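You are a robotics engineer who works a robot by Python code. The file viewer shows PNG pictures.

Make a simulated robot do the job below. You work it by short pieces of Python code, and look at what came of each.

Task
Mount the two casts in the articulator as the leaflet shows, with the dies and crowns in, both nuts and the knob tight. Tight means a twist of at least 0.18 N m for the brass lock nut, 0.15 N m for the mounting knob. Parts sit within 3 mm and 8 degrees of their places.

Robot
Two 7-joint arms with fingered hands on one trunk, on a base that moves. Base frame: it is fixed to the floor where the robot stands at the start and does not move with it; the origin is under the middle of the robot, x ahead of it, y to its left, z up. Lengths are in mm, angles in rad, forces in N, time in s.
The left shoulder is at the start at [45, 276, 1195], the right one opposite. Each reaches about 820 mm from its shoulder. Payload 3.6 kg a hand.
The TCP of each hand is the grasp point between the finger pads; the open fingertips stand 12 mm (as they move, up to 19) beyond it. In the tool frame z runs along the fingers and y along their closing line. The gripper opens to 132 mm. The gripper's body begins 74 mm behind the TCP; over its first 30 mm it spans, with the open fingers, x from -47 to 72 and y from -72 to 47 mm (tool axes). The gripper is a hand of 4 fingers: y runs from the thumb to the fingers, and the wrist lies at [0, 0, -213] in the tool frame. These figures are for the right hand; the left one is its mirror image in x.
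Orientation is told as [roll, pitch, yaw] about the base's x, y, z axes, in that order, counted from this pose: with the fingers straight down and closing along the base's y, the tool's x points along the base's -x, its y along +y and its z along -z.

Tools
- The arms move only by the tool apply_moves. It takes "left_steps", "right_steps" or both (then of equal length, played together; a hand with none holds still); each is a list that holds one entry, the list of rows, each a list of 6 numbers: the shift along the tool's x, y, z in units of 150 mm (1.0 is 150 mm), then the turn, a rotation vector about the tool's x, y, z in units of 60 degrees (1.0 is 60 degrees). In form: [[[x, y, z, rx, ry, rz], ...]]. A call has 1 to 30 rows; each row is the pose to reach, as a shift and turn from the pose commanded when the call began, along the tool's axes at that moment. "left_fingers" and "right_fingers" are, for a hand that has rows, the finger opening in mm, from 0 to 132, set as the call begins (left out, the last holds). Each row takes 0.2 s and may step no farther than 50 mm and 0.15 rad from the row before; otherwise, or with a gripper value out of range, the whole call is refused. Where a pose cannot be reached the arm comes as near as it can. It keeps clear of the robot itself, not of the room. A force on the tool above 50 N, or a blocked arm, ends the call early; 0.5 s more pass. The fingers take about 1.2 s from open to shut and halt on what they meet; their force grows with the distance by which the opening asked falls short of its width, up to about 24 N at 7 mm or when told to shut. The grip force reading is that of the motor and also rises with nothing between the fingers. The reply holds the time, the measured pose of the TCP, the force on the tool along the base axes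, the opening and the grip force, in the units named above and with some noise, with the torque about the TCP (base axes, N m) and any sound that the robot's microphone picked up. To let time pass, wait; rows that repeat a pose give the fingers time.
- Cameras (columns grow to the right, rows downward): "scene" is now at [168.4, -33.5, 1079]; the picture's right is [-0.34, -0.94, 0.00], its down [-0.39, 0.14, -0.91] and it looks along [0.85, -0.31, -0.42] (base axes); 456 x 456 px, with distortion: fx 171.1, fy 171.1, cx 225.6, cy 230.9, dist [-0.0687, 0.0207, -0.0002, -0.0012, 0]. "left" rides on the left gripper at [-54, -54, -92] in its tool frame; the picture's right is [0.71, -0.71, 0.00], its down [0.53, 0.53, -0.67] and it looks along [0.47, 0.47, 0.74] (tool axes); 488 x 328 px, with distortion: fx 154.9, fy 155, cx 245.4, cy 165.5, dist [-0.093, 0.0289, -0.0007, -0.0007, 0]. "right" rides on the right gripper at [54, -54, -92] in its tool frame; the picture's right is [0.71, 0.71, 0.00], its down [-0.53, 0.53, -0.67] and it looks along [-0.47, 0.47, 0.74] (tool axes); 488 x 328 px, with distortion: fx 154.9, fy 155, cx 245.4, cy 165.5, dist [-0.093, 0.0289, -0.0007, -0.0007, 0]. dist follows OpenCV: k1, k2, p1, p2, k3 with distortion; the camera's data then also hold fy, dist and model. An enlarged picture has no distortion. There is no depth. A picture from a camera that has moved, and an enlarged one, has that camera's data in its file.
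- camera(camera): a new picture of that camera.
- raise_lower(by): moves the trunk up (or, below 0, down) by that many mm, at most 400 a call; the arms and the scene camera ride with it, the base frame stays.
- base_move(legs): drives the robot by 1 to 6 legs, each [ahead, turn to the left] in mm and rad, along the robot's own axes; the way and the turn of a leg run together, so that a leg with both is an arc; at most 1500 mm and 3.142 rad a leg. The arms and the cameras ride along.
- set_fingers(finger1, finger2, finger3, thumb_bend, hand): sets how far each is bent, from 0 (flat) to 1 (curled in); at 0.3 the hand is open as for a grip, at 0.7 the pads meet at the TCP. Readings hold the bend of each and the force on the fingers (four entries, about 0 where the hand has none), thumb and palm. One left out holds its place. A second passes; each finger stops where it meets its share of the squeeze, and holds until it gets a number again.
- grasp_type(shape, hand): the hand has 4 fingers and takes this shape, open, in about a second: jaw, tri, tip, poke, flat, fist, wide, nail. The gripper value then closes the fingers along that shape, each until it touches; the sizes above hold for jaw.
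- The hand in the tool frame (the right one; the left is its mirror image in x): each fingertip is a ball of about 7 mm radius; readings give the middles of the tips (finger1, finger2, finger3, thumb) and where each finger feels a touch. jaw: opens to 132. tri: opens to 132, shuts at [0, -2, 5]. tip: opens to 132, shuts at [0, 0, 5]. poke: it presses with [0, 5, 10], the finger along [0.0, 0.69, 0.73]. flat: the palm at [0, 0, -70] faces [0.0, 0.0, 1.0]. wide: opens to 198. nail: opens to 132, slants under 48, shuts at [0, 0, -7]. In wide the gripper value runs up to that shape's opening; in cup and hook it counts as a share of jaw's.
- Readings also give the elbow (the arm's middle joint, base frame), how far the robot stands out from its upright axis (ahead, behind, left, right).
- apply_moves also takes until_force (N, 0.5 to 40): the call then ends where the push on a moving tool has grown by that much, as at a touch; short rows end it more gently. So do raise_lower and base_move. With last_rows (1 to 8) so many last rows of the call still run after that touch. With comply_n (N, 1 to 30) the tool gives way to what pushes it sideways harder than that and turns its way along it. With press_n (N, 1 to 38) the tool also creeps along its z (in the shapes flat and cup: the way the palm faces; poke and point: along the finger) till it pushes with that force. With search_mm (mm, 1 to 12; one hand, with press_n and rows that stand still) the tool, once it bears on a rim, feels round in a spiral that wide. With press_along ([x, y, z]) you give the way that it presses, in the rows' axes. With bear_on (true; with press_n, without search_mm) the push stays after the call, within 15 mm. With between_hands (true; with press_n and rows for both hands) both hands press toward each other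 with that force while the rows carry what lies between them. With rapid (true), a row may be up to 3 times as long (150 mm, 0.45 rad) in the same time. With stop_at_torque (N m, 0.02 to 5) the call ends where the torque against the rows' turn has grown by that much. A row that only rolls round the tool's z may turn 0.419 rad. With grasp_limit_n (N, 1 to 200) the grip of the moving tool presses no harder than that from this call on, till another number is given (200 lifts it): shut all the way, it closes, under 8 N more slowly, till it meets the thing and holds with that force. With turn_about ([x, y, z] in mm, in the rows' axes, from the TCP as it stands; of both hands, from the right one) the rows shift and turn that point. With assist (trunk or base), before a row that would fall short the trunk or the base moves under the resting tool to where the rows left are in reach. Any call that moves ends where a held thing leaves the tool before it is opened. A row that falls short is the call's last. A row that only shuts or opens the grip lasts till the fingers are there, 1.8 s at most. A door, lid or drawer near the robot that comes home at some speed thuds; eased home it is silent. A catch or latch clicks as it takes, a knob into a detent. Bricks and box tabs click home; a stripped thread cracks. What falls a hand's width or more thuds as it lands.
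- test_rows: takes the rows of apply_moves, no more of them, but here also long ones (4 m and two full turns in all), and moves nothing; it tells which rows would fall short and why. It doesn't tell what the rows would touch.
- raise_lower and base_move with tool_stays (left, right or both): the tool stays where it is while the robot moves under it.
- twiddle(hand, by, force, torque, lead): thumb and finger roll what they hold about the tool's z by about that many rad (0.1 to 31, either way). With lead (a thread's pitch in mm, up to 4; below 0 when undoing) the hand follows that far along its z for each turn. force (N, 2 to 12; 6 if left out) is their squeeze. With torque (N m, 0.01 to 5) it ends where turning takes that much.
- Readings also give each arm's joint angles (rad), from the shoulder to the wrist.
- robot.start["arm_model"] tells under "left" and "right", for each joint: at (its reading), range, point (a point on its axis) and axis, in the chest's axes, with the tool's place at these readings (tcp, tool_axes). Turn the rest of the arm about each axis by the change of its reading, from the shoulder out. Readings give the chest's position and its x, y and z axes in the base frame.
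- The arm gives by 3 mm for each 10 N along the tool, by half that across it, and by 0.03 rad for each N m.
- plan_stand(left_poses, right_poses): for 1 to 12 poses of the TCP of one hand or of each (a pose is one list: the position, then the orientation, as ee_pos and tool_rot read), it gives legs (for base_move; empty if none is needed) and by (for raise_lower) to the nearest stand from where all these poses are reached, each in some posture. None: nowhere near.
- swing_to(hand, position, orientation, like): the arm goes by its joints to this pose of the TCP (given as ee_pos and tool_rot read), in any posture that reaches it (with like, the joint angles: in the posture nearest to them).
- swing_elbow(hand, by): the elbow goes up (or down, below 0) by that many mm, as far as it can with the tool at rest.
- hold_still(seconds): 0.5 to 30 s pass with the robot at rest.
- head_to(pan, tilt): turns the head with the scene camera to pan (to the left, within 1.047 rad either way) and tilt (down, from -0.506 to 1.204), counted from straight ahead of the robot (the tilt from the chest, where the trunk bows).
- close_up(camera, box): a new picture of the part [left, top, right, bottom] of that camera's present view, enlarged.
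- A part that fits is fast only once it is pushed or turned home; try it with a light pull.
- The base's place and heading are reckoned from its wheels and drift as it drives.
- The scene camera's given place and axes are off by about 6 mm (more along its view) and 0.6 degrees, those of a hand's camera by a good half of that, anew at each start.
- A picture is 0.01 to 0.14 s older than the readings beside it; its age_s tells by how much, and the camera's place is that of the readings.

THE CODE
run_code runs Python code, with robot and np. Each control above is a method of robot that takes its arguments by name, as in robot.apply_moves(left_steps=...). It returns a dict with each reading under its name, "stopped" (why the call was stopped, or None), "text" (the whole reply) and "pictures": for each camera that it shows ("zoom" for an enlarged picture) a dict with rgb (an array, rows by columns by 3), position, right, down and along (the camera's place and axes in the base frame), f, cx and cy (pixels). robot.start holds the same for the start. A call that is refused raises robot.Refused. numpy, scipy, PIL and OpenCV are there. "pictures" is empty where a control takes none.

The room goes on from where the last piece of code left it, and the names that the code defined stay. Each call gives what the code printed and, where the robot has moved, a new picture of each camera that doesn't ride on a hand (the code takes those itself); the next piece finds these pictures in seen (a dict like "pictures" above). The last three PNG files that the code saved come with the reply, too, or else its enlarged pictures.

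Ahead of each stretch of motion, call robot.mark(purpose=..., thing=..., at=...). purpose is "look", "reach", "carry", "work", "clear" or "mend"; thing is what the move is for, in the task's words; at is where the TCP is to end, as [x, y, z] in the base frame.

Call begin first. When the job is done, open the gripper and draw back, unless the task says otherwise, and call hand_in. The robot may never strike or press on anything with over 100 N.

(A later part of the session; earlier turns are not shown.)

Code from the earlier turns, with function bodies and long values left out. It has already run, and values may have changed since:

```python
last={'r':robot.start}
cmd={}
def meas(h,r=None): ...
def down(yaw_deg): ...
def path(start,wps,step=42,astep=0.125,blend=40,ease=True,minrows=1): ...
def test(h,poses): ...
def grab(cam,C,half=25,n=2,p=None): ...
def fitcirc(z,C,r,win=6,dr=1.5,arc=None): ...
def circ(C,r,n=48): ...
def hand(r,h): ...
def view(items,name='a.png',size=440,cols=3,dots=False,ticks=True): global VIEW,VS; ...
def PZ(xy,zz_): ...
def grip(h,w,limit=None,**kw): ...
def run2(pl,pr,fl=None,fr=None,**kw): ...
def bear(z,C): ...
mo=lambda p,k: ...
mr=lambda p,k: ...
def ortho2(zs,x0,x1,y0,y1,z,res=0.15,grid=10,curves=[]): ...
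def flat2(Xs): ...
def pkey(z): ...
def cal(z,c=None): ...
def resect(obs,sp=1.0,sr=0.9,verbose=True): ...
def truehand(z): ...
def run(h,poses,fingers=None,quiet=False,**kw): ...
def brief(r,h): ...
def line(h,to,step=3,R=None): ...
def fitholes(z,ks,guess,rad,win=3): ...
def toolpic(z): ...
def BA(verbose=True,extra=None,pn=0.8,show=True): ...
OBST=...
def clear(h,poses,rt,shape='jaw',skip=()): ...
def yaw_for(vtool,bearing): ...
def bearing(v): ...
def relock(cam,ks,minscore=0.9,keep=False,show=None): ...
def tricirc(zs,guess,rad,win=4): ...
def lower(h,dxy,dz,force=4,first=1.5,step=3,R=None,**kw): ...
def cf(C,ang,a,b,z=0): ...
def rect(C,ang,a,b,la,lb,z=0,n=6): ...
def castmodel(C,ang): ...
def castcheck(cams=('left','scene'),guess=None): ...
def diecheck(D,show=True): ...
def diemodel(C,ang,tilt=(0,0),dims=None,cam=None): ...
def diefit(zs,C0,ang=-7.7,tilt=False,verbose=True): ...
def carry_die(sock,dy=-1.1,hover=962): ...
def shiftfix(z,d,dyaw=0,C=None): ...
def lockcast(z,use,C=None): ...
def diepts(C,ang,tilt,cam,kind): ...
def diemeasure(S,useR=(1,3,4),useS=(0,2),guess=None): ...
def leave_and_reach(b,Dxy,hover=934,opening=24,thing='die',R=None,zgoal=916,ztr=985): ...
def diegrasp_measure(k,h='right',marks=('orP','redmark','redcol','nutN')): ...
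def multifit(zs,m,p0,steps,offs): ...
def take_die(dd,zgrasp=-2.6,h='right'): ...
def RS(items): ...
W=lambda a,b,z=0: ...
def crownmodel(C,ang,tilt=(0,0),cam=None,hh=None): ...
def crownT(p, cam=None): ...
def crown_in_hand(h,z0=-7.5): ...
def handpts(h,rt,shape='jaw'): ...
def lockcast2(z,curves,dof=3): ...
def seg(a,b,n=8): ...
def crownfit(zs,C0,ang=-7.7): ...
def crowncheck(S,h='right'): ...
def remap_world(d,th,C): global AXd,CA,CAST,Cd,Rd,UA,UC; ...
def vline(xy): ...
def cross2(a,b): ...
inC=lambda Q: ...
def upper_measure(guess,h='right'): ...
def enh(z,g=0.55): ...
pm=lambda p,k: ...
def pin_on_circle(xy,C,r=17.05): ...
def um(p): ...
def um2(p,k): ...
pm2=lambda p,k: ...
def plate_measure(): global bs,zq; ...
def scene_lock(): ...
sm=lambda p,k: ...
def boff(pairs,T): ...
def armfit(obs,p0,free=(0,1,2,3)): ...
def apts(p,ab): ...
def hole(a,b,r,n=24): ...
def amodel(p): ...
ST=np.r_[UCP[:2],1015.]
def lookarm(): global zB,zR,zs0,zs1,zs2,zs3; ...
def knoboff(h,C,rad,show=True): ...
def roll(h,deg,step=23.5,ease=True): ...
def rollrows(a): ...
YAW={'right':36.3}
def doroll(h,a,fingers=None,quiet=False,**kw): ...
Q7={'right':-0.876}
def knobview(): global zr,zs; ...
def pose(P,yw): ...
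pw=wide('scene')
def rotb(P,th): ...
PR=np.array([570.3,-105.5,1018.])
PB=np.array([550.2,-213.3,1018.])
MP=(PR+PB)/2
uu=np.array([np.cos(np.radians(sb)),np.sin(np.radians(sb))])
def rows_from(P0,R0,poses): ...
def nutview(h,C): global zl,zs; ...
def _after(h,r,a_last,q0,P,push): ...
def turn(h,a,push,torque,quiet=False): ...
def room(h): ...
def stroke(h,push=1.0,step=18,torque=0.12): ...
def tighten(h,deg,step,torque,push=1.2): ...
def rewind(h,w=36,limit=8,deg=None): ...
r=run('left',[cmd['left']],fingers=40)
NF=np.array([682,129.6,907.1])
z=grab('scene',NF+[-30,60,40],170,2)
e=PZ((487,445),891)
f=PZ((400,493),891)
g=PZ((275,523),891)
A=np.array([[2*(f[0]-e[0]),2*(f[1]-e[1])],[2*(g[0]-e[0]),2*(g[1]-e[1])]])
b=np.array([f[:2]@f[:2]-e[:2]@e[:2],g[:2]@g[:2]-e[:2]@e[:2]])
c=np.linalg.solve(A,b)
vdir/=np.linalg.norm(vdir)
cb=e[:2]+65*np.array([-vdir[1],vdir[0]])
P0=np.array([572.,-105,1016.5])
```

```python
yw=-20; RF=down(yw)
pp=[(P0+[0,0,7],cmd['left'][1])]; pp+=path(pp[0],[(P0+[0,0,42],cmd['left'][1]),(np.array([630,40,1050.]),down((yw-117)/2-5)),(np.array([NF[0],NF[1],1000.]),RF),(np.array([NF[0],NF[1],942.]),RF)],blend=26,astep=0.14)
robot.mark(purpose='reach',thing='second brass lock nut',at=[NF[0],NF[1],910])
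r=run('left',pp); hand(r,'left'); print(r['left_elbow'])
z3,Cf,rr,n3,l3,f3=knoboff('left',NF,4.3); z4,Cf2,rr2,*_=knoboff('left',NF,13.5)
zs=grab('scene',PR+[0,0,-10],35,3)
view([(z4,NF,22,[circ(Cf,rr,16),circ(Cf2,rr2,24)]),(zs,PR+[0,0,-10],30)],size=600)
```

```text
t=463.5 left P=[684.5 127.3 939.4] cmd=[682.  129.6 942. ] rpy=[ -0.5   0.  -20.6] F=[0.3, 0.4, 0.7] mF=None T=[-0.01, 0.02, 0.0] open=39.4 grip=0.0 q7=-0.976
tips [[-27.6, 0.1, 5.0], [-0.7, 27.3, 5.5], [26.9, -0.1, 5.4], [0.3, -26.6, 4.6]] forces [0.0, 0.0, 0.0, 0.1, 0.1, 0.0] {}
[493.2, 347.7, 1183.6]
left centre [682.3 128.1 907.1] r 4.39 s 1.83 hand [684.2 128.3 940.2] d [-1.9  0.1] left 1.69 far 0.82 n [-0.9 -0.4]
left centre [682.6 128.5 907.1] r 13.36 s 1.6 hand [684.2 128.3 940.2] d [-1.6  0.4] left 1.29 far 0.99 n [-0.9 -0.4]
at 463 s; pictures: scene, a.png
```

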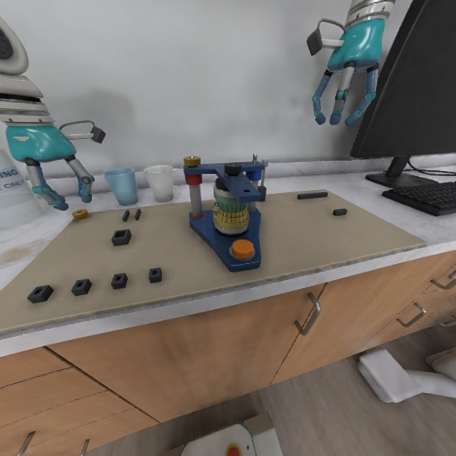

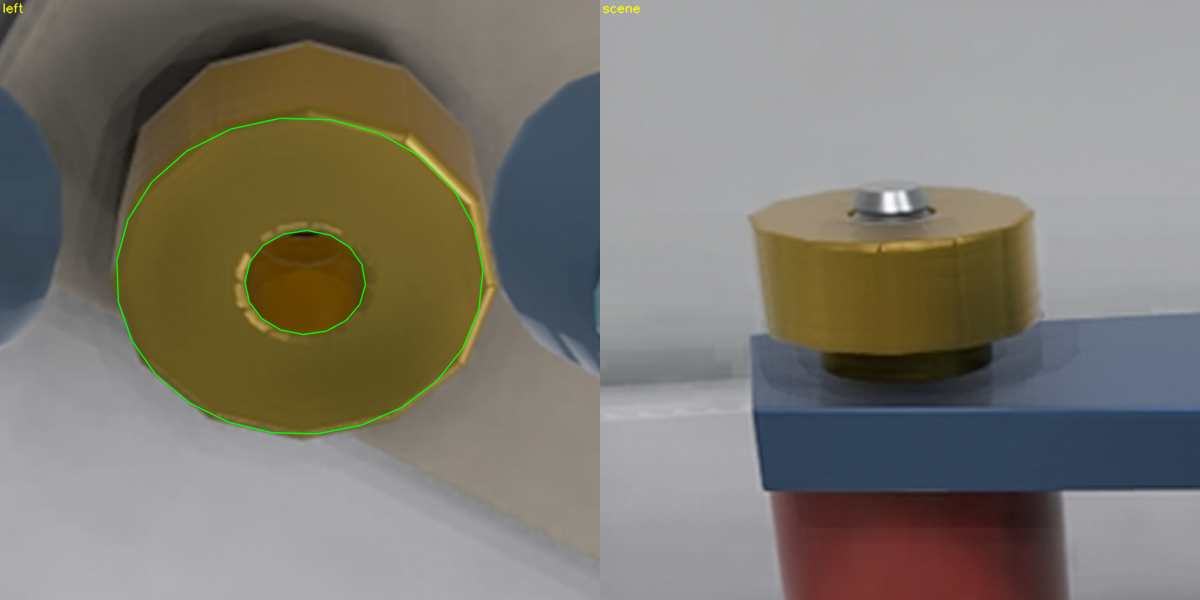

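```python
P=cmd['left'][0]+[-1.8,0.0,0]
r=run('left',[(P-[0,0,z],RF) for z in (5,15,24,29,30.3)],fingers=36); hand(r,'left')
z3,Cf,rr,n3,l3,f3=knoboff('left',NF,4.3)
r=grip('left',0,8)
z=grab('left',NF,30,2); view([(z,NF,28)],size=500)
```

```text
t=464.7 left P=[682.7 128.3 911.3] cmd=[680.2 129.6 911.7] rpy=[ -0.5   0.  -20.6] F=[0.1, -0.1, -0.3] mF=None T=[0.0, 0.02, -0.02] open=34.9 grip=0.0 q7=-0.977
tips [[-23.8, 0.0, 5.5], [0.7, 23.5, 5.3], [24.6, -0.1, 4.5], [-0.4, -25.1, 5.4]] forces [0.0, 0.1, 0.0, 0.0, 0.0, 0.1] {}
left centre [681.8 126.2 907.1] r 4.31 s 2.02 hand [682.  127.5 909. ] d [-0.2 -1.3] left 0.72 far -1.11 n [-0.9 -0.4]
t=466.0 left P=[682.5 128.2 911.1] cmd=[680.2 129.6 911.7] rpy=[ -0.5   0.  -20.7] F=[-0.2, 0.4, 0.8] mF=[-0.1, -0.08, 0.25] T=[-0.01, 0.0, 0.02] open=19.6 grip=5.6 q7=-0.977
tips [[-18.3, -0.2, 5.2], [-0.5, 18.2, 7.3], [18.2, -0.3, 5.2], [-0.6, -17.3, 6.0]] forces [5.0, 5.9, 5.4, 0.1, 5.9, 0.1] {'left_touch': [[-13.2, 1.0, 4.8], [1.5, 13.1, 5.8], [13.5, -0.9, 4.5], [-0.9, -13.0, 5.9]]}
at 466 s; pictures: scene, a.png
```

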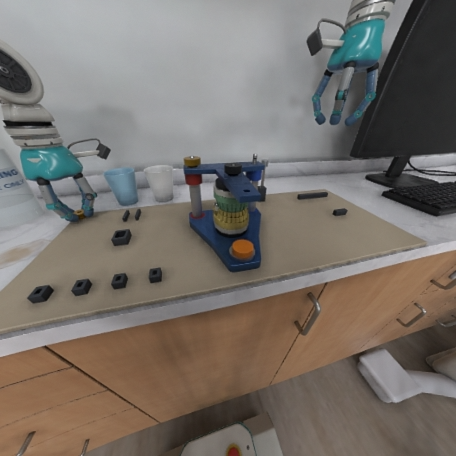

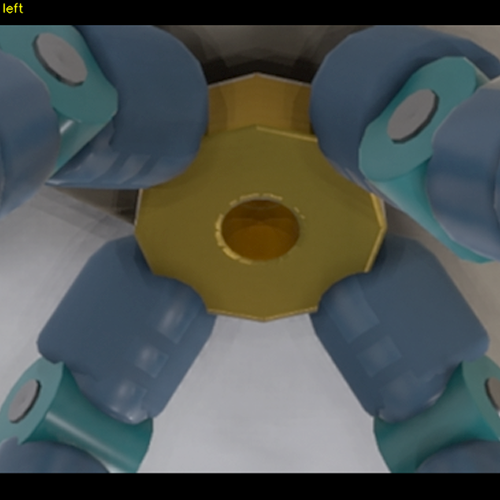

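```python
robot.mark(purpose='carry',thing='second brass lock nut onto the blue post',at=[PB[0],PB[1],1022])
P=cmd['left'][0].copy()
pp=[(P+[0,0,3],RF),(P+[0,0,12],RF),(P+[0,0,28],RF)]
pp+=path(pp[-1],[(np.array([P[0]-6,P[1]-4,1010.]),down(-5)),(np.array([630,50,1058.]),down(45)),(np.array([590,-40,1058.]),down(100))],blend=26,astep=0.14)
print(len(pp),clear('left',pp,18),test('left',pp))
r=run('left',pp); hand(r,'left')
r=robot.base_move(legs=[[0,-0.15]]); last['r']=r
print('\n'.join(l for l in r['text'].split('\n') if not any(k in l for k in ('bend','finger forces','shape','touch','fingertips'))))
```

```text
20 {'bluecup': 21.4} every row is in reach
t=470.5 left P=[ 589.7  -40.1 1059.2] cmd=[ 590.  -40. 1058.] rpy=[ 0.1  0.1 99.5] F=[-0.3, 0.7, -0.6] mF=None T=[0.08, 0.0, -0.01] open=20.7 grip=5.9 q7=1.518
tips [[-16.8, -0.3, 4.9], [-0.5, 18.2, 7.3], [18.2, -0.3, 5.2], [0.1, -16.8, 5.1]] forces [5.5, 6.1, 5.3, 0.0, 6.5, 0.0] {'left_touch': [[-13.3, -0.3, 5.2], [-0.3, 12.3, 5.5], [12.7, -1.6, 4.3], [0.1, -12.8, 5.3]]}
time_s: 472.1
left_ee_pos: [580.4, -102.6, 1059.4]
left_tool_rot: [0.004, 0.002, 1.584]
left_wrist_force: [0.1, -0.2, 0.4]
left_torque: [0.01, 0.01, 0.03]
left_opening: 20.7
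left_finger_force: 5.5
left_joint angles: [1.716, 0.482, -1.299, 1.351, -1.401, 1.602, 1.515]
left_elbow: [532.5, 180.8, 1260.0]
right_ee_pos: [511.0, -476.7, 1076.3]
right_tool_rot: [0.004, -0.006, -2.654]
right_wrist_force: [-0.1, 0.5, -0.2]
right_torque: [0.0, 0.0, -0.01]
right_opening: 36.2
right_finger_force: 0.1
right_joint angles: [1.41, 1.152, -1.077, 1.459, 1.66, -1.749, 1.424]
right_elbow: [234.0, -542.4, 1239.3]
trunk travel left (down, up): [-460.0, 216.0]
robot x, y, heading: [113.2, 6.8, -0.279]
stands out: [567.0, 255.0, 359.0, 558.0]
chest position: [117.8, 3.8, 1183.3]
chest axes: [[0.9604, -0.2781, -0.0191], [0.2781, 0.9605, 0.0], [0.0184, -0.0053, 0.9998]]
head pan, tilt: [-0.25, 0.6]
at 472 s; pictures: scene
```

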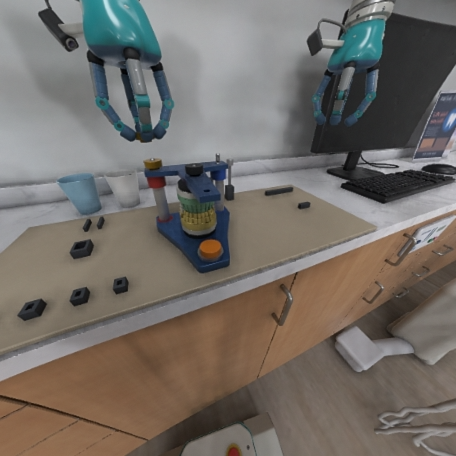

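```python
for h in ('left','right'):
    Pm,Rm=meas(h,r); YAW[h]=np.degrees(r[h+'_tool_rot'][2]); cmd[h]=(Pm,down(YAW[h])); Q7[h]=r[h+'_joint angles'][6]
OR2=np.array([437.7,-139.0,920.1]); its=[]
for cam in ('scene','left'):
    for k,C,rad in (('orP',OR2,15),('nutR',PR+[0,0,-1.8],13.5),('knob',np.array([500.5,-148.8,1016.]),12.7)):
        z=grab(cam,C,25,3)
        if z is None: continue
        Cf,rr,s=fitcirc(cal(z),C,rad,win=7,dr=0.3); print(cam,k,Cf,Cf-C,round(rr,2),round(s,2)); its.append((z,C,22,[circ(Cf,rr,24)]))
for cam in ('scene','left'):
    z=grab(cam,PB,20,3); its.append((z,PB,18,[circ(PB,2.8,12)]))
view(its,size=380,cols=4)
```

```text
scene orP [ 437.6 -138.2  920.1] [-0.1  0.8  0. ] 15.09 1.69
scene nutR [ 568.3 -104.5 1016.2] [-2.  1.  0.] 13.91 0.94
scene knob [ 500.6 -148.8 1016. ] [ 0.1 -0.   0. ] 12.36 1.08
left orP [ 437.1 -136.5  920.1] [-0.6  2.5  0. ] 14.88 1.07
left nutR [ 577.2  -99.2 1016.2] [6.9 6.3 0. ] 12.89 1.29
left knob [ 503.2 -148.  1016. ] [2.7 0.8 0. ] 12.33 1.12
at 472 s; pictures: a.png
```

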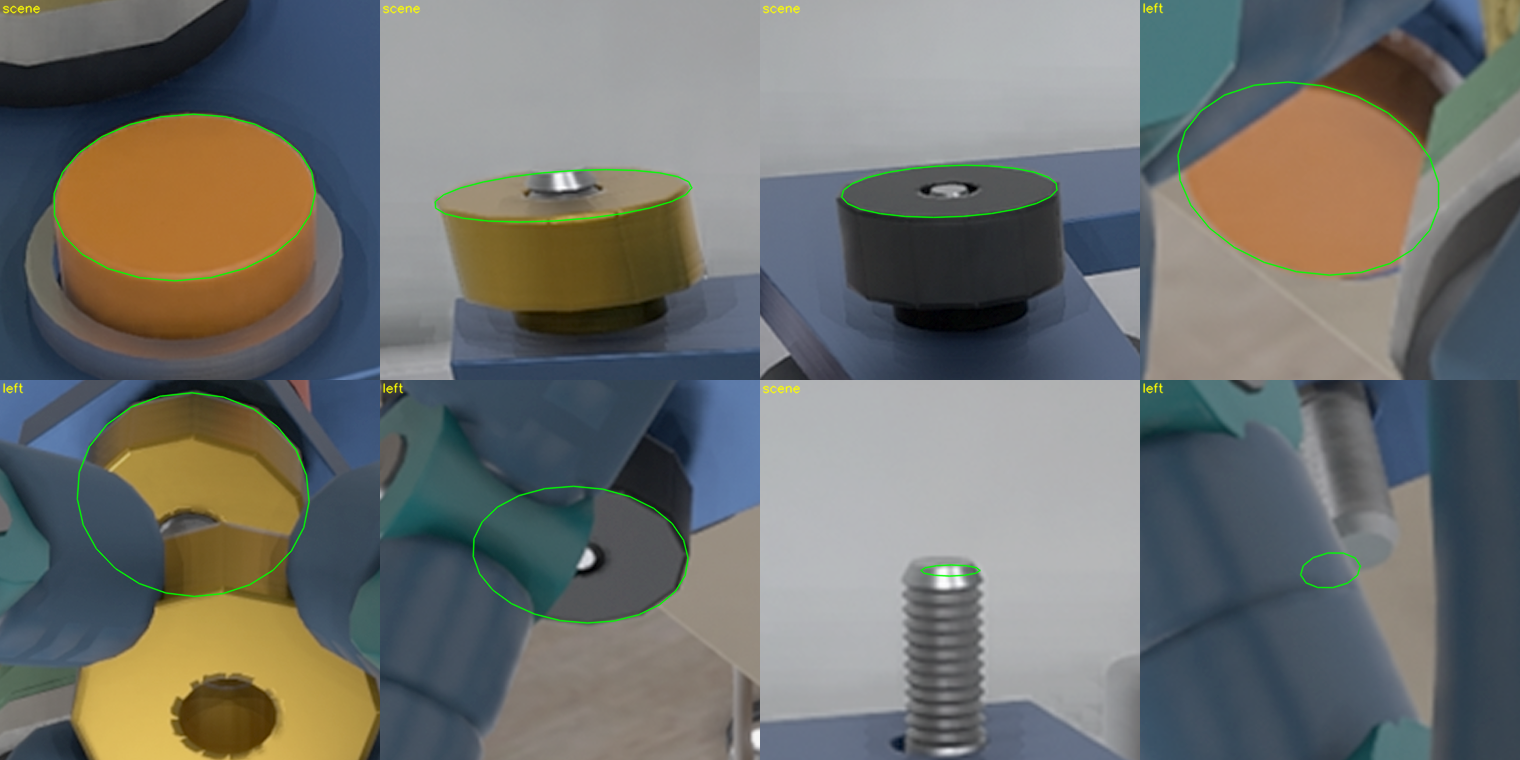

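```python
tgt=np.array([PB[0]+2,PB[1]+1.2,1041.5]); RN=down(125)
pp=path(cmd['left'],[(np.array([tgt[0],tgt[1],1056.]),RN),(tgt,RN)],blend=14,step=35)
print(len(pp),clear('left',pp,18),test('left',pp+[(tgt-[0,0,28],RN)]))
t=test('left',pp+[(tgt-[0,0,28],RN)])
if t.startswith('every'):
    r=run('left',pp); hand(r,'left'); YAW['left']=125.; Q7['left']=r['left_joint angles'][6]
    zs=grab('scene',PB+[0,0,6],30,3); zl=grab('left',PB+[0,0,6],30,3)
    view([(zs,PB+[0,0,6],25),(zl,PB+[0,0,6],25)],size=600)
```

```text
7 {'postB': 14.4} every row is in reach
t=473.9 left P=[ 552.1 -213.3 1041.5] cmd=[ 552.2 -212.1 1041.5] rpy=[  0.1   0.2 125. ] F=[0.0, 0.7, -0.5] mF=None T=[0.02, 0.01, 0.0] open=20.7 grip=5.3 q7=2.025
tips [[-16.8, -0.3, 4.9], [-0.5, 18.2, 7.3], [18.2, -0.3, 5.2], [0.1, -16.8, 5.1]] forces [5.5, 6.0, 5.3, 0.1, 6.5, 0.1] {'left_touch': [[-12.8, -0.1, 5.0], [0.0, 13.4, 5.4], [12.1, -0.5, 6.0], [0.7, -12.9, 4.9]]}
at 474 s; pictures: scene, a.png
```

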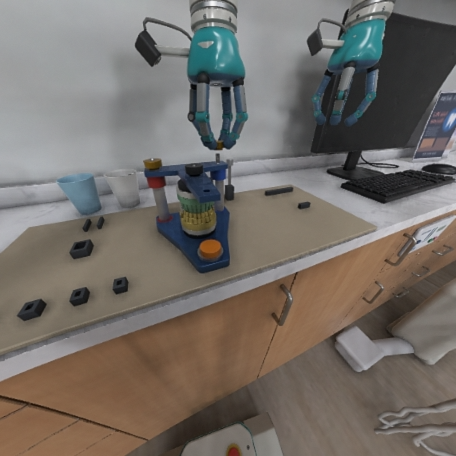

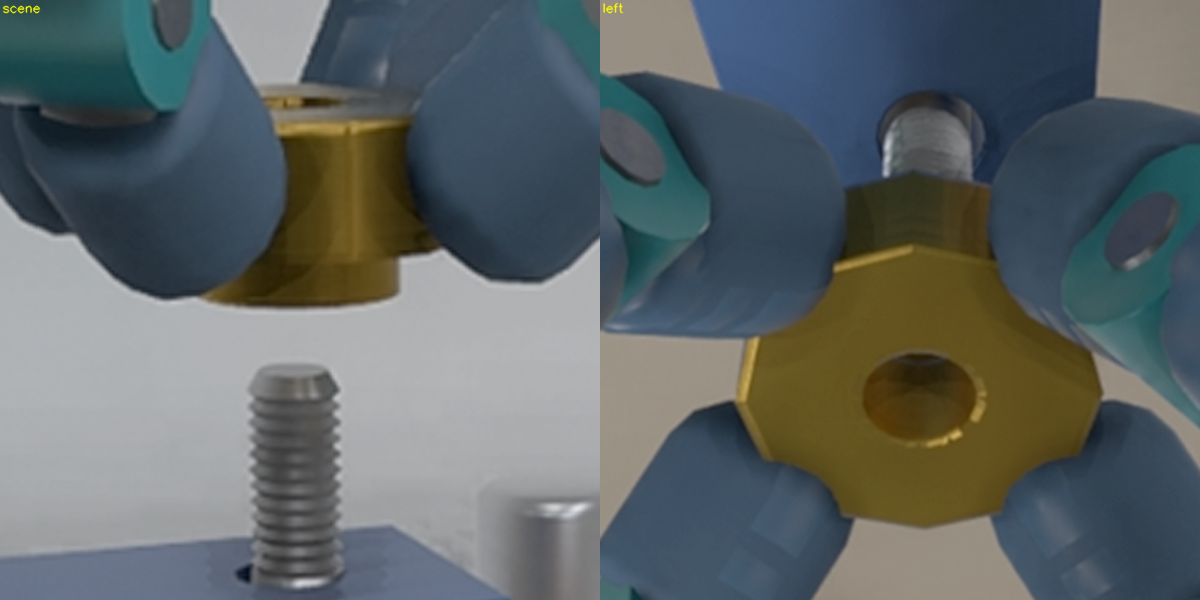

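```python
d=boff([((294.5,287),(293.5,370)),((920,397),(928,150))],PB); print(d)
r=lower('left',-d,22.5,force=2.5,first=2,step=1.6); Q7['left']=r['left_joint angles'][6]
nutview('left',PB)
```

```text
scene bearing -27.7 left by -0.25
left bearing -100.7 left by -0.48
[-0.5 -0. ]
t=476.8 left P=[ 554.  -212.2 1023.1] cmd=[ 552.7 -212.1 1023.2] rpy=[  0.1   0.2 125. ] F=[0.2, -1.8, -0.9] mF=None T=[-0.01, 0.02, -0.02] open=21.0 grip=6.8 q7=2.028
   stopped in row 12 (left hand): the force on the tool changed by as much as was asked; the commanded pose now lies on the row's line, as far along as the tool got
went down 18.3
tips [[-16.8, -0.3, 4.9], [0.0, 18.1, 4.9], [18.2, -0.3, 5.2], [0.1, -16.8, 5.1]] forces [5.5, 6.7, 6.3, 0.0, 6.6, 0.0] {'left_touch': [[-13.4, 0.0, 4.8], [-0.5, 13.2, 5.0], [12.5, 0.8, 5.0], [0.4, -12.8, 4.8]]}
at 477 s; pictures: scene, a.png
```

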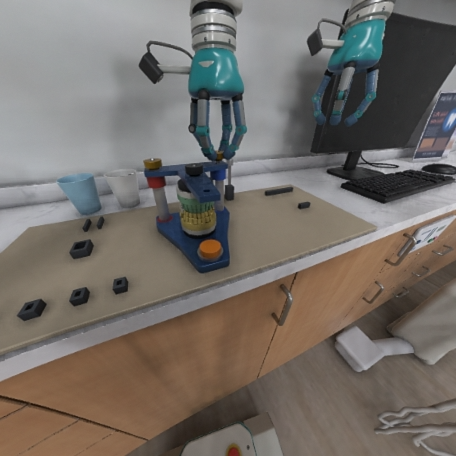

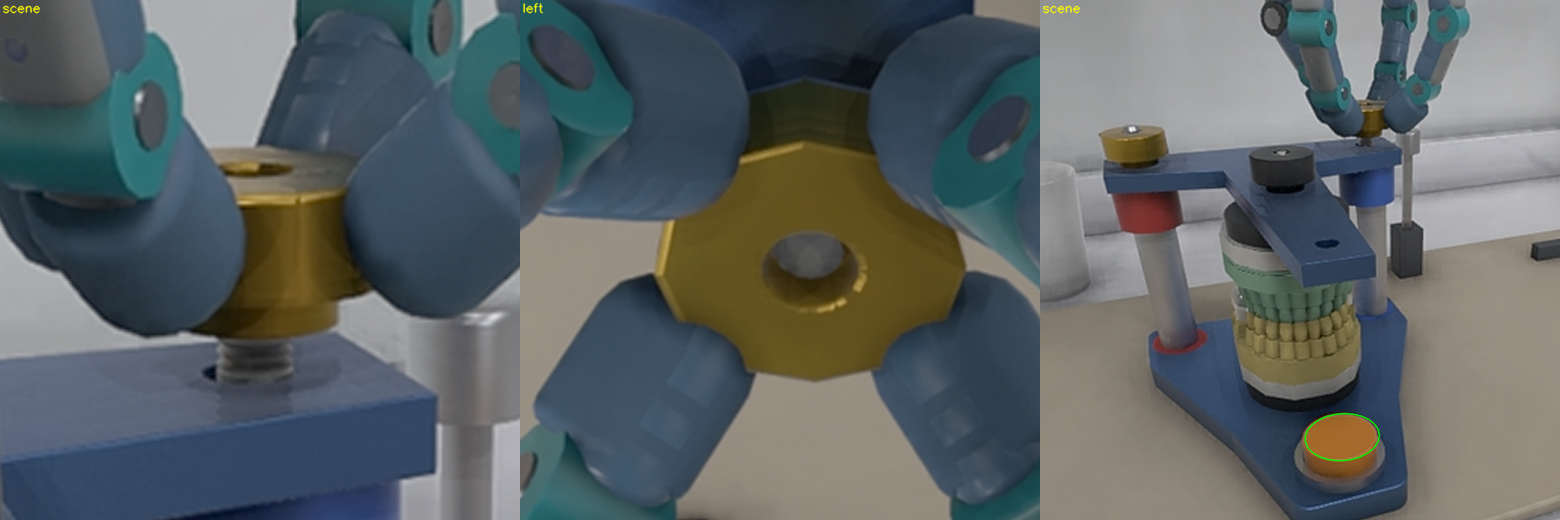

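```python
robot.mark(purpose='work',thing='brass lock nut on the blue post',at=[PB[0]+2,PB[1]+1,1018.5])
r=stroke('left',push=1.2,step=16)
nutview('left',PB)
```

```text
t=481.3 left P=[ 553.1 -212.8 1022.5] cmd=[ 552.7 -212.1 1022. ] rpy=[   0.1   -0.5 -152.9] F=[-0.5, -0.2, -1.2] mF=None T=[0.06, 0.0, 0.0] open=21.0 grip=7.6 q7=-2.819
tips [[-17.4, 0.4, 4.7], [0.0, 18.1, 4.9], [17.0, -0.5, 5.5], [0.1, -16.8, 5.1]] forces [6.5, 7.9, 7.7, 0.0, 7.9, 0.0] {'left_touch': [[-12.9, -0.2, 5.4], [-0.7, 12.5, 4.4], [12.8, -0.1, 4.9], [0.2, -13.1, 4.8]]}
   yaw -152.8 turned 277.7
at 481 s; pictures: scene, a.png
```

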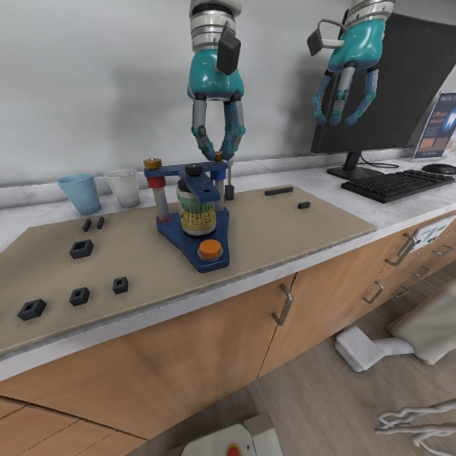

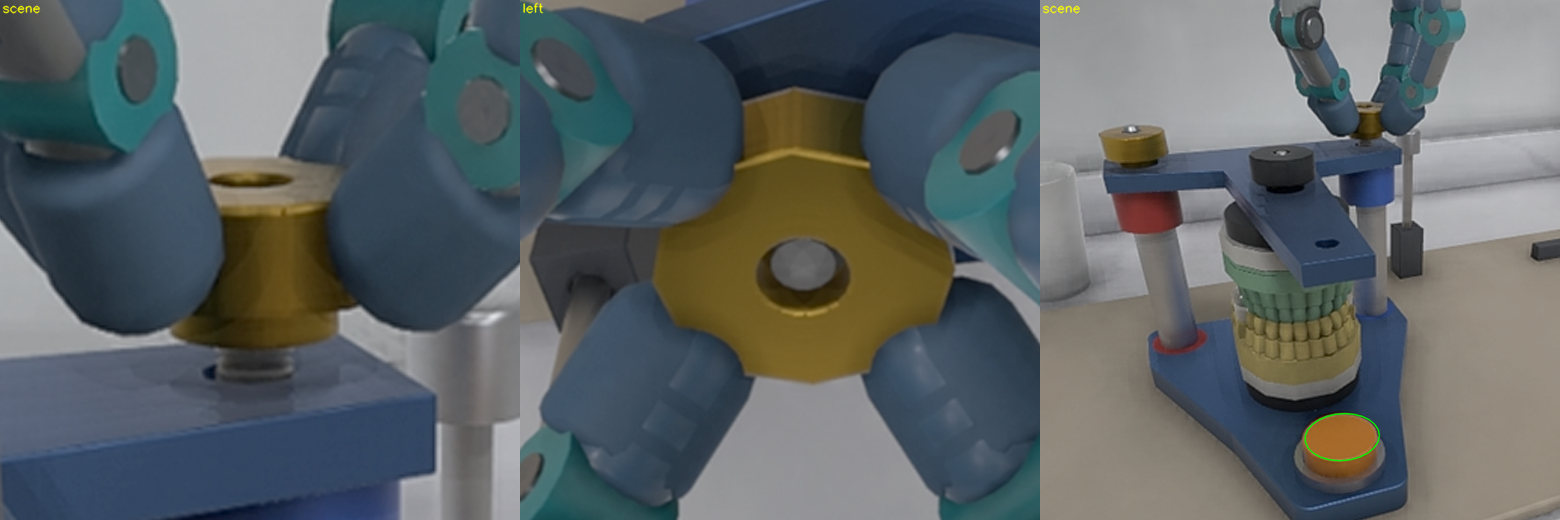

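```python
for push in (1.1,1.1,0.5):
    r=rewind('left'); r=stroke('left',push=push,step=20)
    if r['stopped']: break
nutview('left',PB)
```

```text
rewound 322 open 35.0 F [-0.2, -1.0, -0.4]
t=487.3 left P=[ 553.1 -212.8 1022.2] cmd=[ 552.7 -212.1 1022. ] rpy=[ -0.1   0.  169.1] F=[1.1, -0.6, 0.2] mF=[-0.1, -0.25, 0.34] T=[0.01, 0.01, -0.03] open=21.8 grip=8.1 q7=2.791
tips [[-17.0, -0.7, 4.8], [-0.4, 18.8, 5.1], [17.4, -0.2, 4.7], [-0.6, -16.1, 4.3]] forces [7.3, 6.8, 7.5, 0.0, 6.7, 0.1] {'left_touch': [[-12.6, 1.4, 5.5], [0.7, 15.1, 5.2], [13.4, -0.2, 5.0], [-0.8, -11.3, 5.4]]}
t=491.6 left P=[ 553.3 -212.8 1020.8] cmd=[ 552.7 -212.1 1020.9] rpy=[   0.1   -0.5 -152.3] F=[-2.6, 1.3, 0.1] mF=None T=[0.02, 0.01, 0.03] open=21.4 grip=7.9 q7=-2.806
tips [[-17.0, -0.7, 4.8], [-0.3, 17.5, 5.4], [16.9, 0.1, 5.0], [-0.6, -17.1, 4.7]] forces [7.8, 7.0, 7.3, 0.0, 7.2, 0.1] {'left_touch': [[-13.0, 1.5, 4.4], [1.2, 14.0, 5.4], [12.6, -1.4, 4.7], [-0.8, -11.7, 5.2]]}
   yaw -152.3 turned 320.7
rewound 321 open 34.1 F [0.2, 1.0, -0.2]
t=497.2 left P=[ 553.1 -212.  1020.7] cmd=[ 552.7 -212.1 1020.9] rpy=[  0.1  -0.2 168.7] F=[-0.2, -0.3, 0.0] mF=[0.1, 0.17, 0.41] T=[0.02, -0.02, -0.03] open=21.7 grip=6.1 q7=2.784
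tips [[-17.1, 0.2, 5.8], [0.1, 20.2, 4.8], [18.3, 0.4, 6.5], [0.4, -16.9, 5.0]] forces [5.7, 5.7, 6.2, 0.0, 4.3, 0.0] {'left_touch': [[-13.1, 1.1, 5.6], [0.9, 15.1, 4.7], [14.1, -0.9, 4.9], [-0.5, -12.1, 5.2]]}
t=501.5 left P=[ 551.2 -212.3 1019.8] cmd=[ 552.7 -212.1 1019.8] rpy=[   0.    -0.2 -152.3] F=[-0.8, -0.7, 0.1] mF=None T=[-0.02, -0.02, 0.02] open=21.0 grip=4.9 q7=-2.805
tips [[-16.0, 0.3, 5.2], [-0.6, 18.0, 5.4], [18.3, 0.4, 6.5], [0.4, -16.9, 5.0]] forces [6.7, 6.0, 6.4, 0.1, 5.5, 0.1] {'left_touch': [[-13.6, 0.9, 5.0], [1.2, 14.0, 4.1], [12.9, -0.8, 5.7], [-1.1, -12.8, 4.7]]}
   yaw -152.2 turned 320.2
rewound 321 open 35.8 F [0.0, -1.2, 0.0]
t=507.6 left P=[ 552.4 -213.4 1019.6] cmd=[ 552.7 -212.1 1019.8] rpy=[  0.3  -0.2 168.8] F=[0.0, -0.9, 1.2] mF=[-0.05, -0.52, -0.09] T=[-0.04, -0.01, -0.03] open=23.1 grip=7.8 q7=2.786
tips [[-18.2, 0.5, 4.7], [0.3, 17.8, 4.6], [17.4, -0.3, 5.5], [0.5, -17.3, 5.0]] forces [7.5, 8.1, 7.7, 0.0, 6.6, 0.0] {'left_touch': [[-14.3, 1.7, 4.4], [1.1, 13.6, 5.2], [13.1, -1.2, 5.1], [-0.9, -13.8, 4.5]]}
t=511.8 left P=[ 553.5 -212.6 1018.7] cmd=[ 552.7 -212.1 1019.3] rpy=[  -0.1   -0.3 -152.2] F=[0.8, -0.6, 0.6] mF=None T=[0.0, 0.02, 0.04] open=23.1 grip=7.8 q7=-2.81
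tips [[-18.2, 0.5, 4.7], [0.3, 17.8, 4.6], [17.4, -0.3, 5.5], [0.5, -17.3, 5.0]] forces [7.4, 6.9, 6.9, 0.0, 6.4, 0.0] {'left_touch': [[-13.4, 1.1, 5.3], [0.9, 13.4, 4.8], [13.0, -0.2, 5.0], [-0.9, -13.4, 5.2]]}
   yaw -152.3 turned 320.6
at 512 s; pictures: scene, a.png
```

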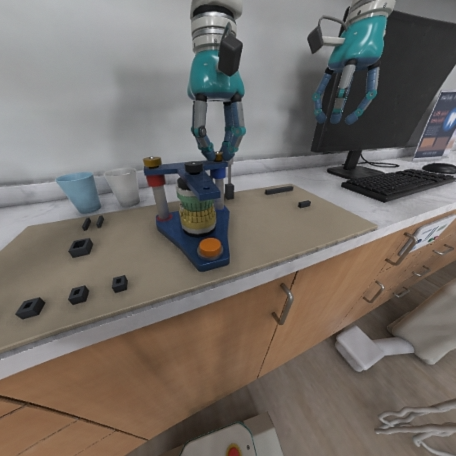

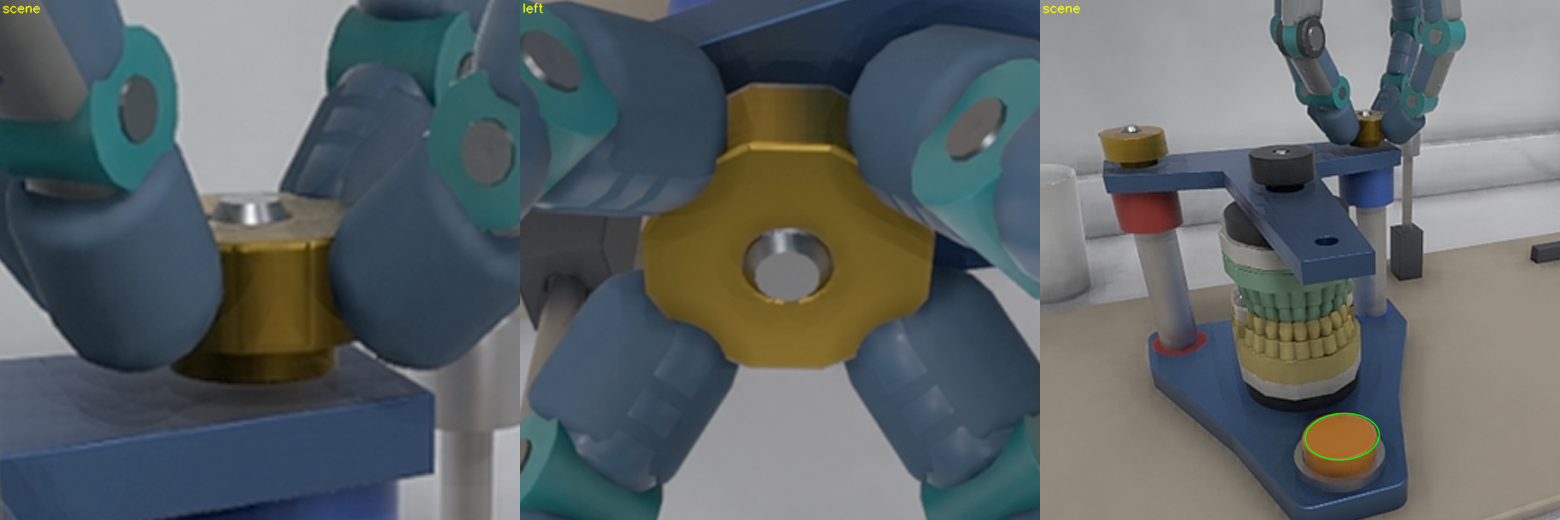

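```python
r=rewind('left',limit=12); r=stroke('left',push=0.4,step=12,torque=0.11)
print(room('left'))
nutview('left',PB)
```

```text
rewound 321 open 35.1 F [-0.3, -0.8, -0.2]
t=517.7 left P=[ 553.1 -212.8 1019.4] cmd=[ 552.7 -212.1 1019.3] rpy=[  0.2  -0.1 169. ] F=[0.1, -0.4, -0.3] mF=[-0.16, -0.25, 0.13] T=[0.01, 0.01, -0.03] open=21.6 grip=12.2 q7=2.798
tips [[-16.9, 0.4, 4.3], [0.8, 18.1, 5.5], [17.4, 0.3, 4.4], [0.1, -16.1, 4.9]] forces [11.0, 11.4, 10.4, 0.0, 10.3, 0.0] {'left_touch': [[-13.0, 1.3, 5.0], [0.7, 14.6, 4.6], [12.9, -1.2, 4.6], [-1.3, -12.0, 4.5]]}
t=523.5 left P=[ 553.  -212.9 1018.4] cmd=[ 552.7 -212.1 1018.9] rpy=[   0.1   -0.5 -111.5] F=[-0.9, 0.3, 0.1] mF=None T=[0.02, 0.0, 0.04] open=22.3 grip=12.3 q7=-2.087
   stopped in row 26 (left hand): the torque grew by the amount asked; the commanded pose is now the measured one
tips [[-16.9, 0.4, 4.3], [0.8, 18.1, 5.5], [17.4, 0.3, 4.4], [0.7, -16.6, 4.6]] forces [11.5, 10.8, 10.9, 0.0, 11.8, 0.0] {'left_touch': [[-13.3, 0.3, 4.7], [1.0, 14.0, 4.4], [12.3, -1.3, 4.9], [-0.9, -12.6, 5.5]]}
   yaw -111.5 turned 279.9
41.997806383089326
at 523 s; pictures: scene, a.png
```

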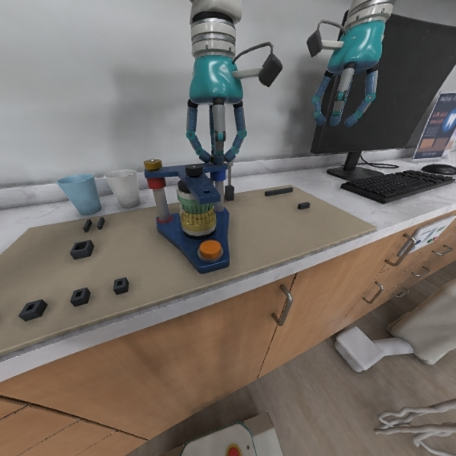

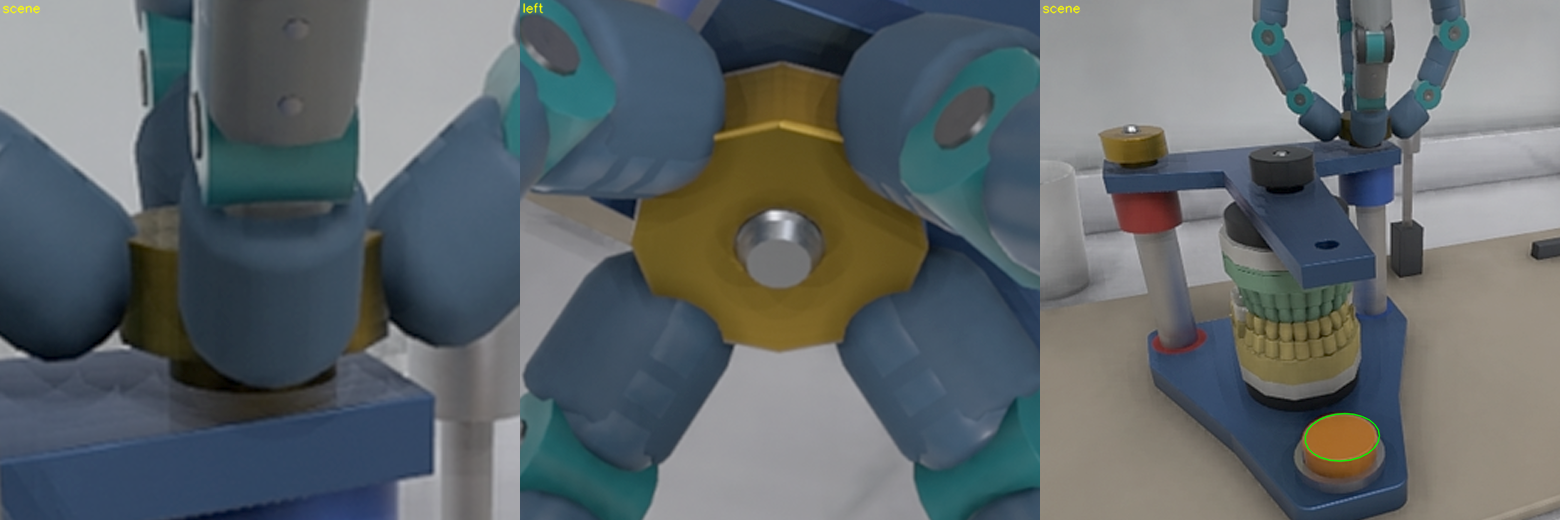

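```python
r=tighten('left',43,1.5,0.28,push=0.8)
nutview('left',PB)
```

```text
t=529.4 left P=[ 552.7 -212.6 1017.7] cmd=[ 552.7 -212.1 1018.1] rpy=[   0.2   -0.5 -142.2] F=[-0.1, -1.0, 1.9] mF=None T=[-0.04, -0.01, 0.24] open=22.6 grip=11.7 q7=-2.628
   stopped in row 24 (left hand): the torque grew by the amount asked; the commanded pose is now the measured one
tips [[-16.9, 0.4, 4.3], [0.2, 17.4, 5.4], [17.4, 0.3, 4.4], [0.3, -17.4, 3.5]] forces [11.7, 12.0, 11.4, 0.0, 11.6, 0.2] {'left_touch': [[-13.2, -0.4, 5.2], [-0.3, 13.9, 5.2], [12.2, 0.0, 5.0], [0.3, -11.9, 4.1]]}
   yaw -142.2 turned 31.0
at 529 s; pictures: scene, a.png
```

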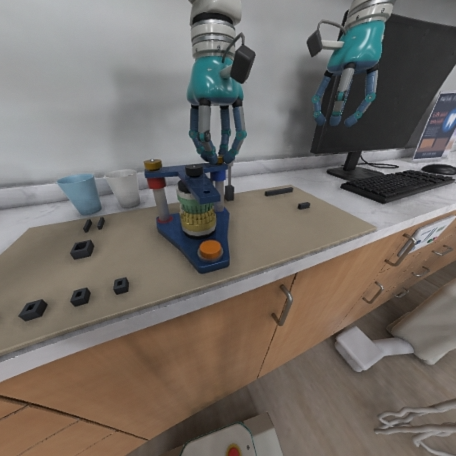

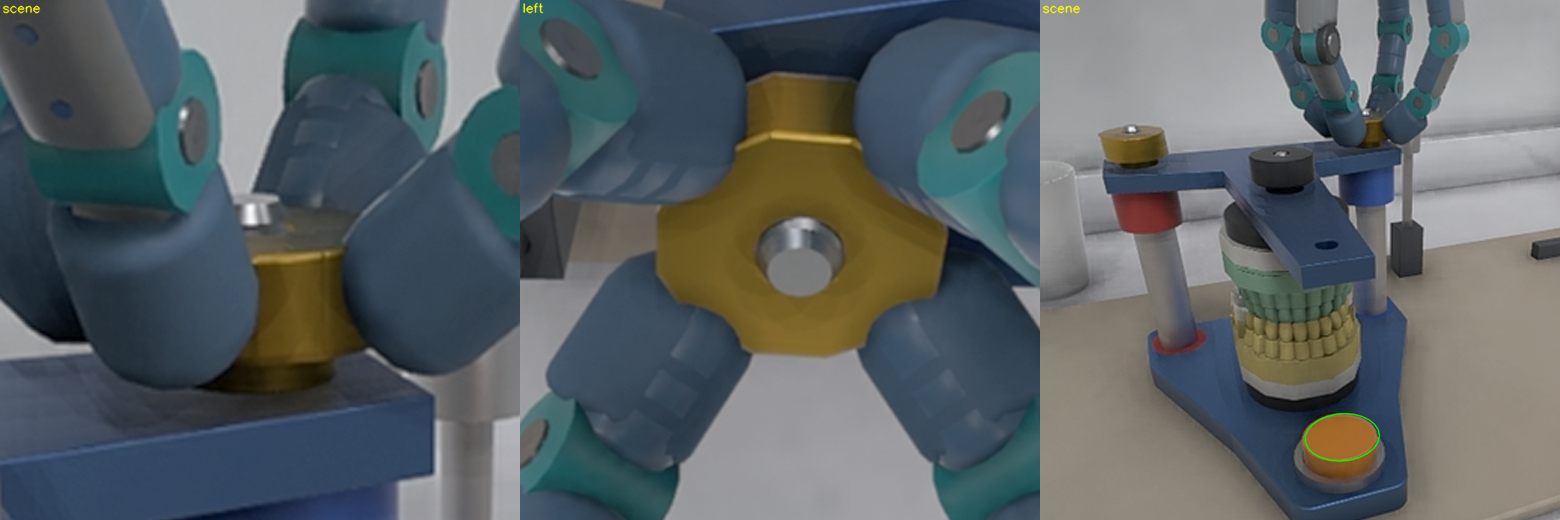

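```python
robot.mark(purpose='clear',thing='brass lock nut on the blue post',at=[553,-212,1060])
r=run('left',[cmd['left']],fingers=40); hand(r,'left')
OBST['nutB']=(552,-213,14,1018)
PT=np.array([613.9,-278,991.])+[1,1,0]
HD=np.r_[MP[:2]+127*uu,1002.4]; print(HD)
z=grab('scene',HD,20,3); Cf,rr,s=fitcirc(cal(z),HD,3.9,win=5,dr=0.5); print(Cf,rr,s); 
z2=grab('scene',PT-[0,0,45],60,3)
view([(z,HD,18,[circ(Cf,rr,16)]),(z2,PT-[0,0,45],58,[circ(PT,7.5,16)])],size=600)
P0=np.array([552.7,-212.6,1017.7]); R0=cmd['left'][1]
pl=path((P0,R0),[(P0+[0,0,42],R0),(np.array([PT[0],PT[1],1060.]),R0),(np.array([PT[0],PT[1],990.]),R0),(np.array([PT[0],PT[1],1112.]),R0),(np.array([HD[0],HD[1],1112.]),R0),(np.array([HD[0],HD[1],1018.]),R0)],step=48)
print(len(pl),test('left',pl))
```

```text
t=530.8 left P=[ 553.6 -212.4 1016.6] cmd=[ 552.7 -212.1 1018.1] rpy=[   0.1   -0.5 -142.7] F=[-0.4, -0.1, 0.2] mF=[-0.05, -0.18, 0.76] T=[-0.01, 0.01, -0.01] open=40.8 grip=0.1 q7=-2.635
tips [[-25.7, 0.0, 5.1], [0.3, 27.1, 4.7], [25.7, 0.1, 4.7], [-0.6, -26.2, 5.2]] forces [0.1, 0.0, 0.0, 0.1, 0.0, 0.0] {}
[ 435.4 -136.  1002.4]
[ 435.2 -136.9 1002.4] 3.7788146188901957 1.6456117630004883
15 left hand would fall short: row 2, 3, 4, 5, 6, 7, 8, 9 (row 2: the arm would meet the robot's body; short by 24.0 mm and 0.0 rad; another posture of the arm reaches the last pose; with assist the robot looks for a place from which the rows are in reach)
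at 531 s; pictures: scene, a.png
```

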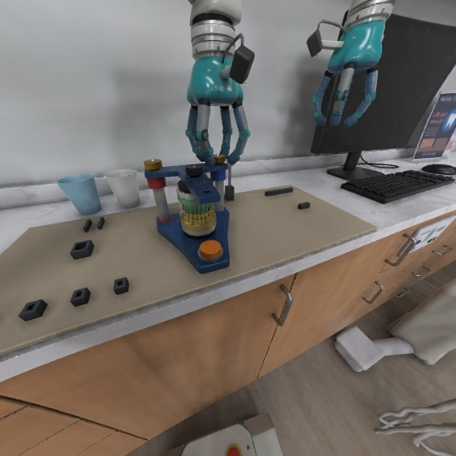

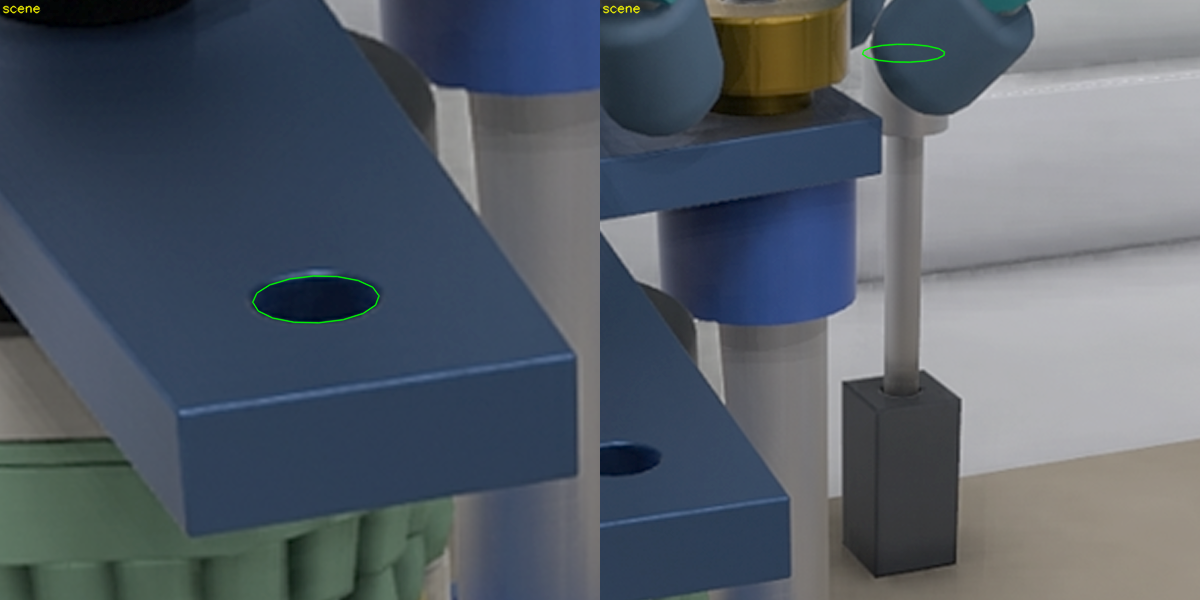

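```python
cmd['left']=(P0,down(YAW['left'])); R0=cmd['left'][1]
pl=[(P0+[0,0,7],R0)]; pl+=path(pl[0],[(P0+[0,0,46],R0),(np.array([565,-60,1075.]),down(-118)),(np.array([560,110,1085.]),down(-85))],blend=26)
RP=down(-160)
pr=path(cmd['right'],[(np.array([PT[0]+1,PT[1]-1,1060.]),RP),(np.array([PT[0]+1,PT[1]-1,1017.]),RP)],blend=28,step=34)
n=max(len(pl),len(pr)+4); pr=[cmd['right']]*(n-len(pr))+pr
print(len(pl),len(pr),clear('left',pl,27),clear('right',pr+[(PT+[0,0,-1],RP)],22,skip=('pin',)),test('left',pl))
pl2=pl+[pl[-1]]*(n-len(pl)); print([round(np.linalg.norm(a[0]-b[0])) for a,b in zip(pl2,pr)])
print(robot.test_rows(left_steps=[rows_from(*cmd['left'],pl2)],right_steps=[rows_from(*cmd['right'],pr)])['text'][:300])
```

```text
12 14 {'nutB': 4.7, 'arm0': 8.1, 'postB': 13.1, 'arm3': 15.5, 'colB': 15.7, 'arm2': 19.6, 'stud': 22.1} {} every row is in reach
[272, 269, 291, 331, 355, 366, 374, 382, 390, 399, 398, 395, 396, 398]
every row is in reach
left fingertips at the last pose, as now bent (base frame): [[565.0, 84.0, 1077.0], [590.0, 112.0, 1077.0], [561.0, 136.0, 1077.0], [537.0, 108.0, 1077.0]]
right fingertips at the last pose, as now bent (base frame): [[640.0, -270.0, 1011.0], [625.0, -302.0, 1011.0], [594.0, -2
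at 531 s; pictures: scene
```

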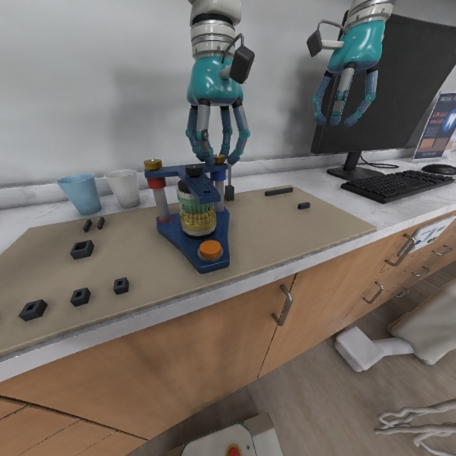

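```python
robot.mark(purpose='reach',thing='incisal pin',at=[PT[0],PT[1],990])
r=run2(pl2,pr,fr=28); hand(r,'right')
z5,Cf,rr,n5,l5,f5=knoboff('right',PT,7.2)
zs=grab('scene',PT+[0,0,5],35,3); zo=grab('scene',ST+[0,0,-45],120,3)
view([(z5,PT,20,[circ(Cf,rr,16)]),(zs,PT+[0,0,5],32),(zo,ST+[0,0,-45],115)],size=520)
pt=path(cmd['right'],[(np.array([PT[0],PT[1],1120.]),RP),(np.array([HD[0],HD[1],1120.]),RP),(np.array([HD[0],HD[1],1015.]),RP)],step=48); print(test('right',pt))
```

```text
t=534.0 left P=[ 562.2  109.9 1082.5] cmd=[ 560.  110. 1085.] rpy=[ -0.3  -0.3 -85.5] F=[-0.3, -0.3, 0.3] mF=None T=[-0.03, 0.02, -0.02] open=40.9 grip=0.1 q7=-1.583
t=534.0 right P=[ 617.1 -279.3 1015.4] cmd=[ 615.9 -278.  1017. ] rpy=[  -0.    -0.2 -159.9] F=[0.3, -0.3, 0.3] mF=None T=[0.0, 0.02, 0.0] open=27.9 grip=0.1 q7=1.801
tips [[21.5, -0.4, 5.0], [-0.4, 21.1, 5.7], [-19.2, -0.4, 4.9], [-0.4, -20.6, 4.6]] forces [0.0, 0.0, 0.0, 0.0, 0.1, 0.0] {}
right centre [ 614.4 -277.1  991. ] r 7.23 s 1.44 hand [ 616.3 -278.8 1014.6] d [-1.8  1.7] left -2.37 far -0.8 n [ 0.9 -0.4]
every row is in reach
at 534 s; pictures: scene, a.png
```

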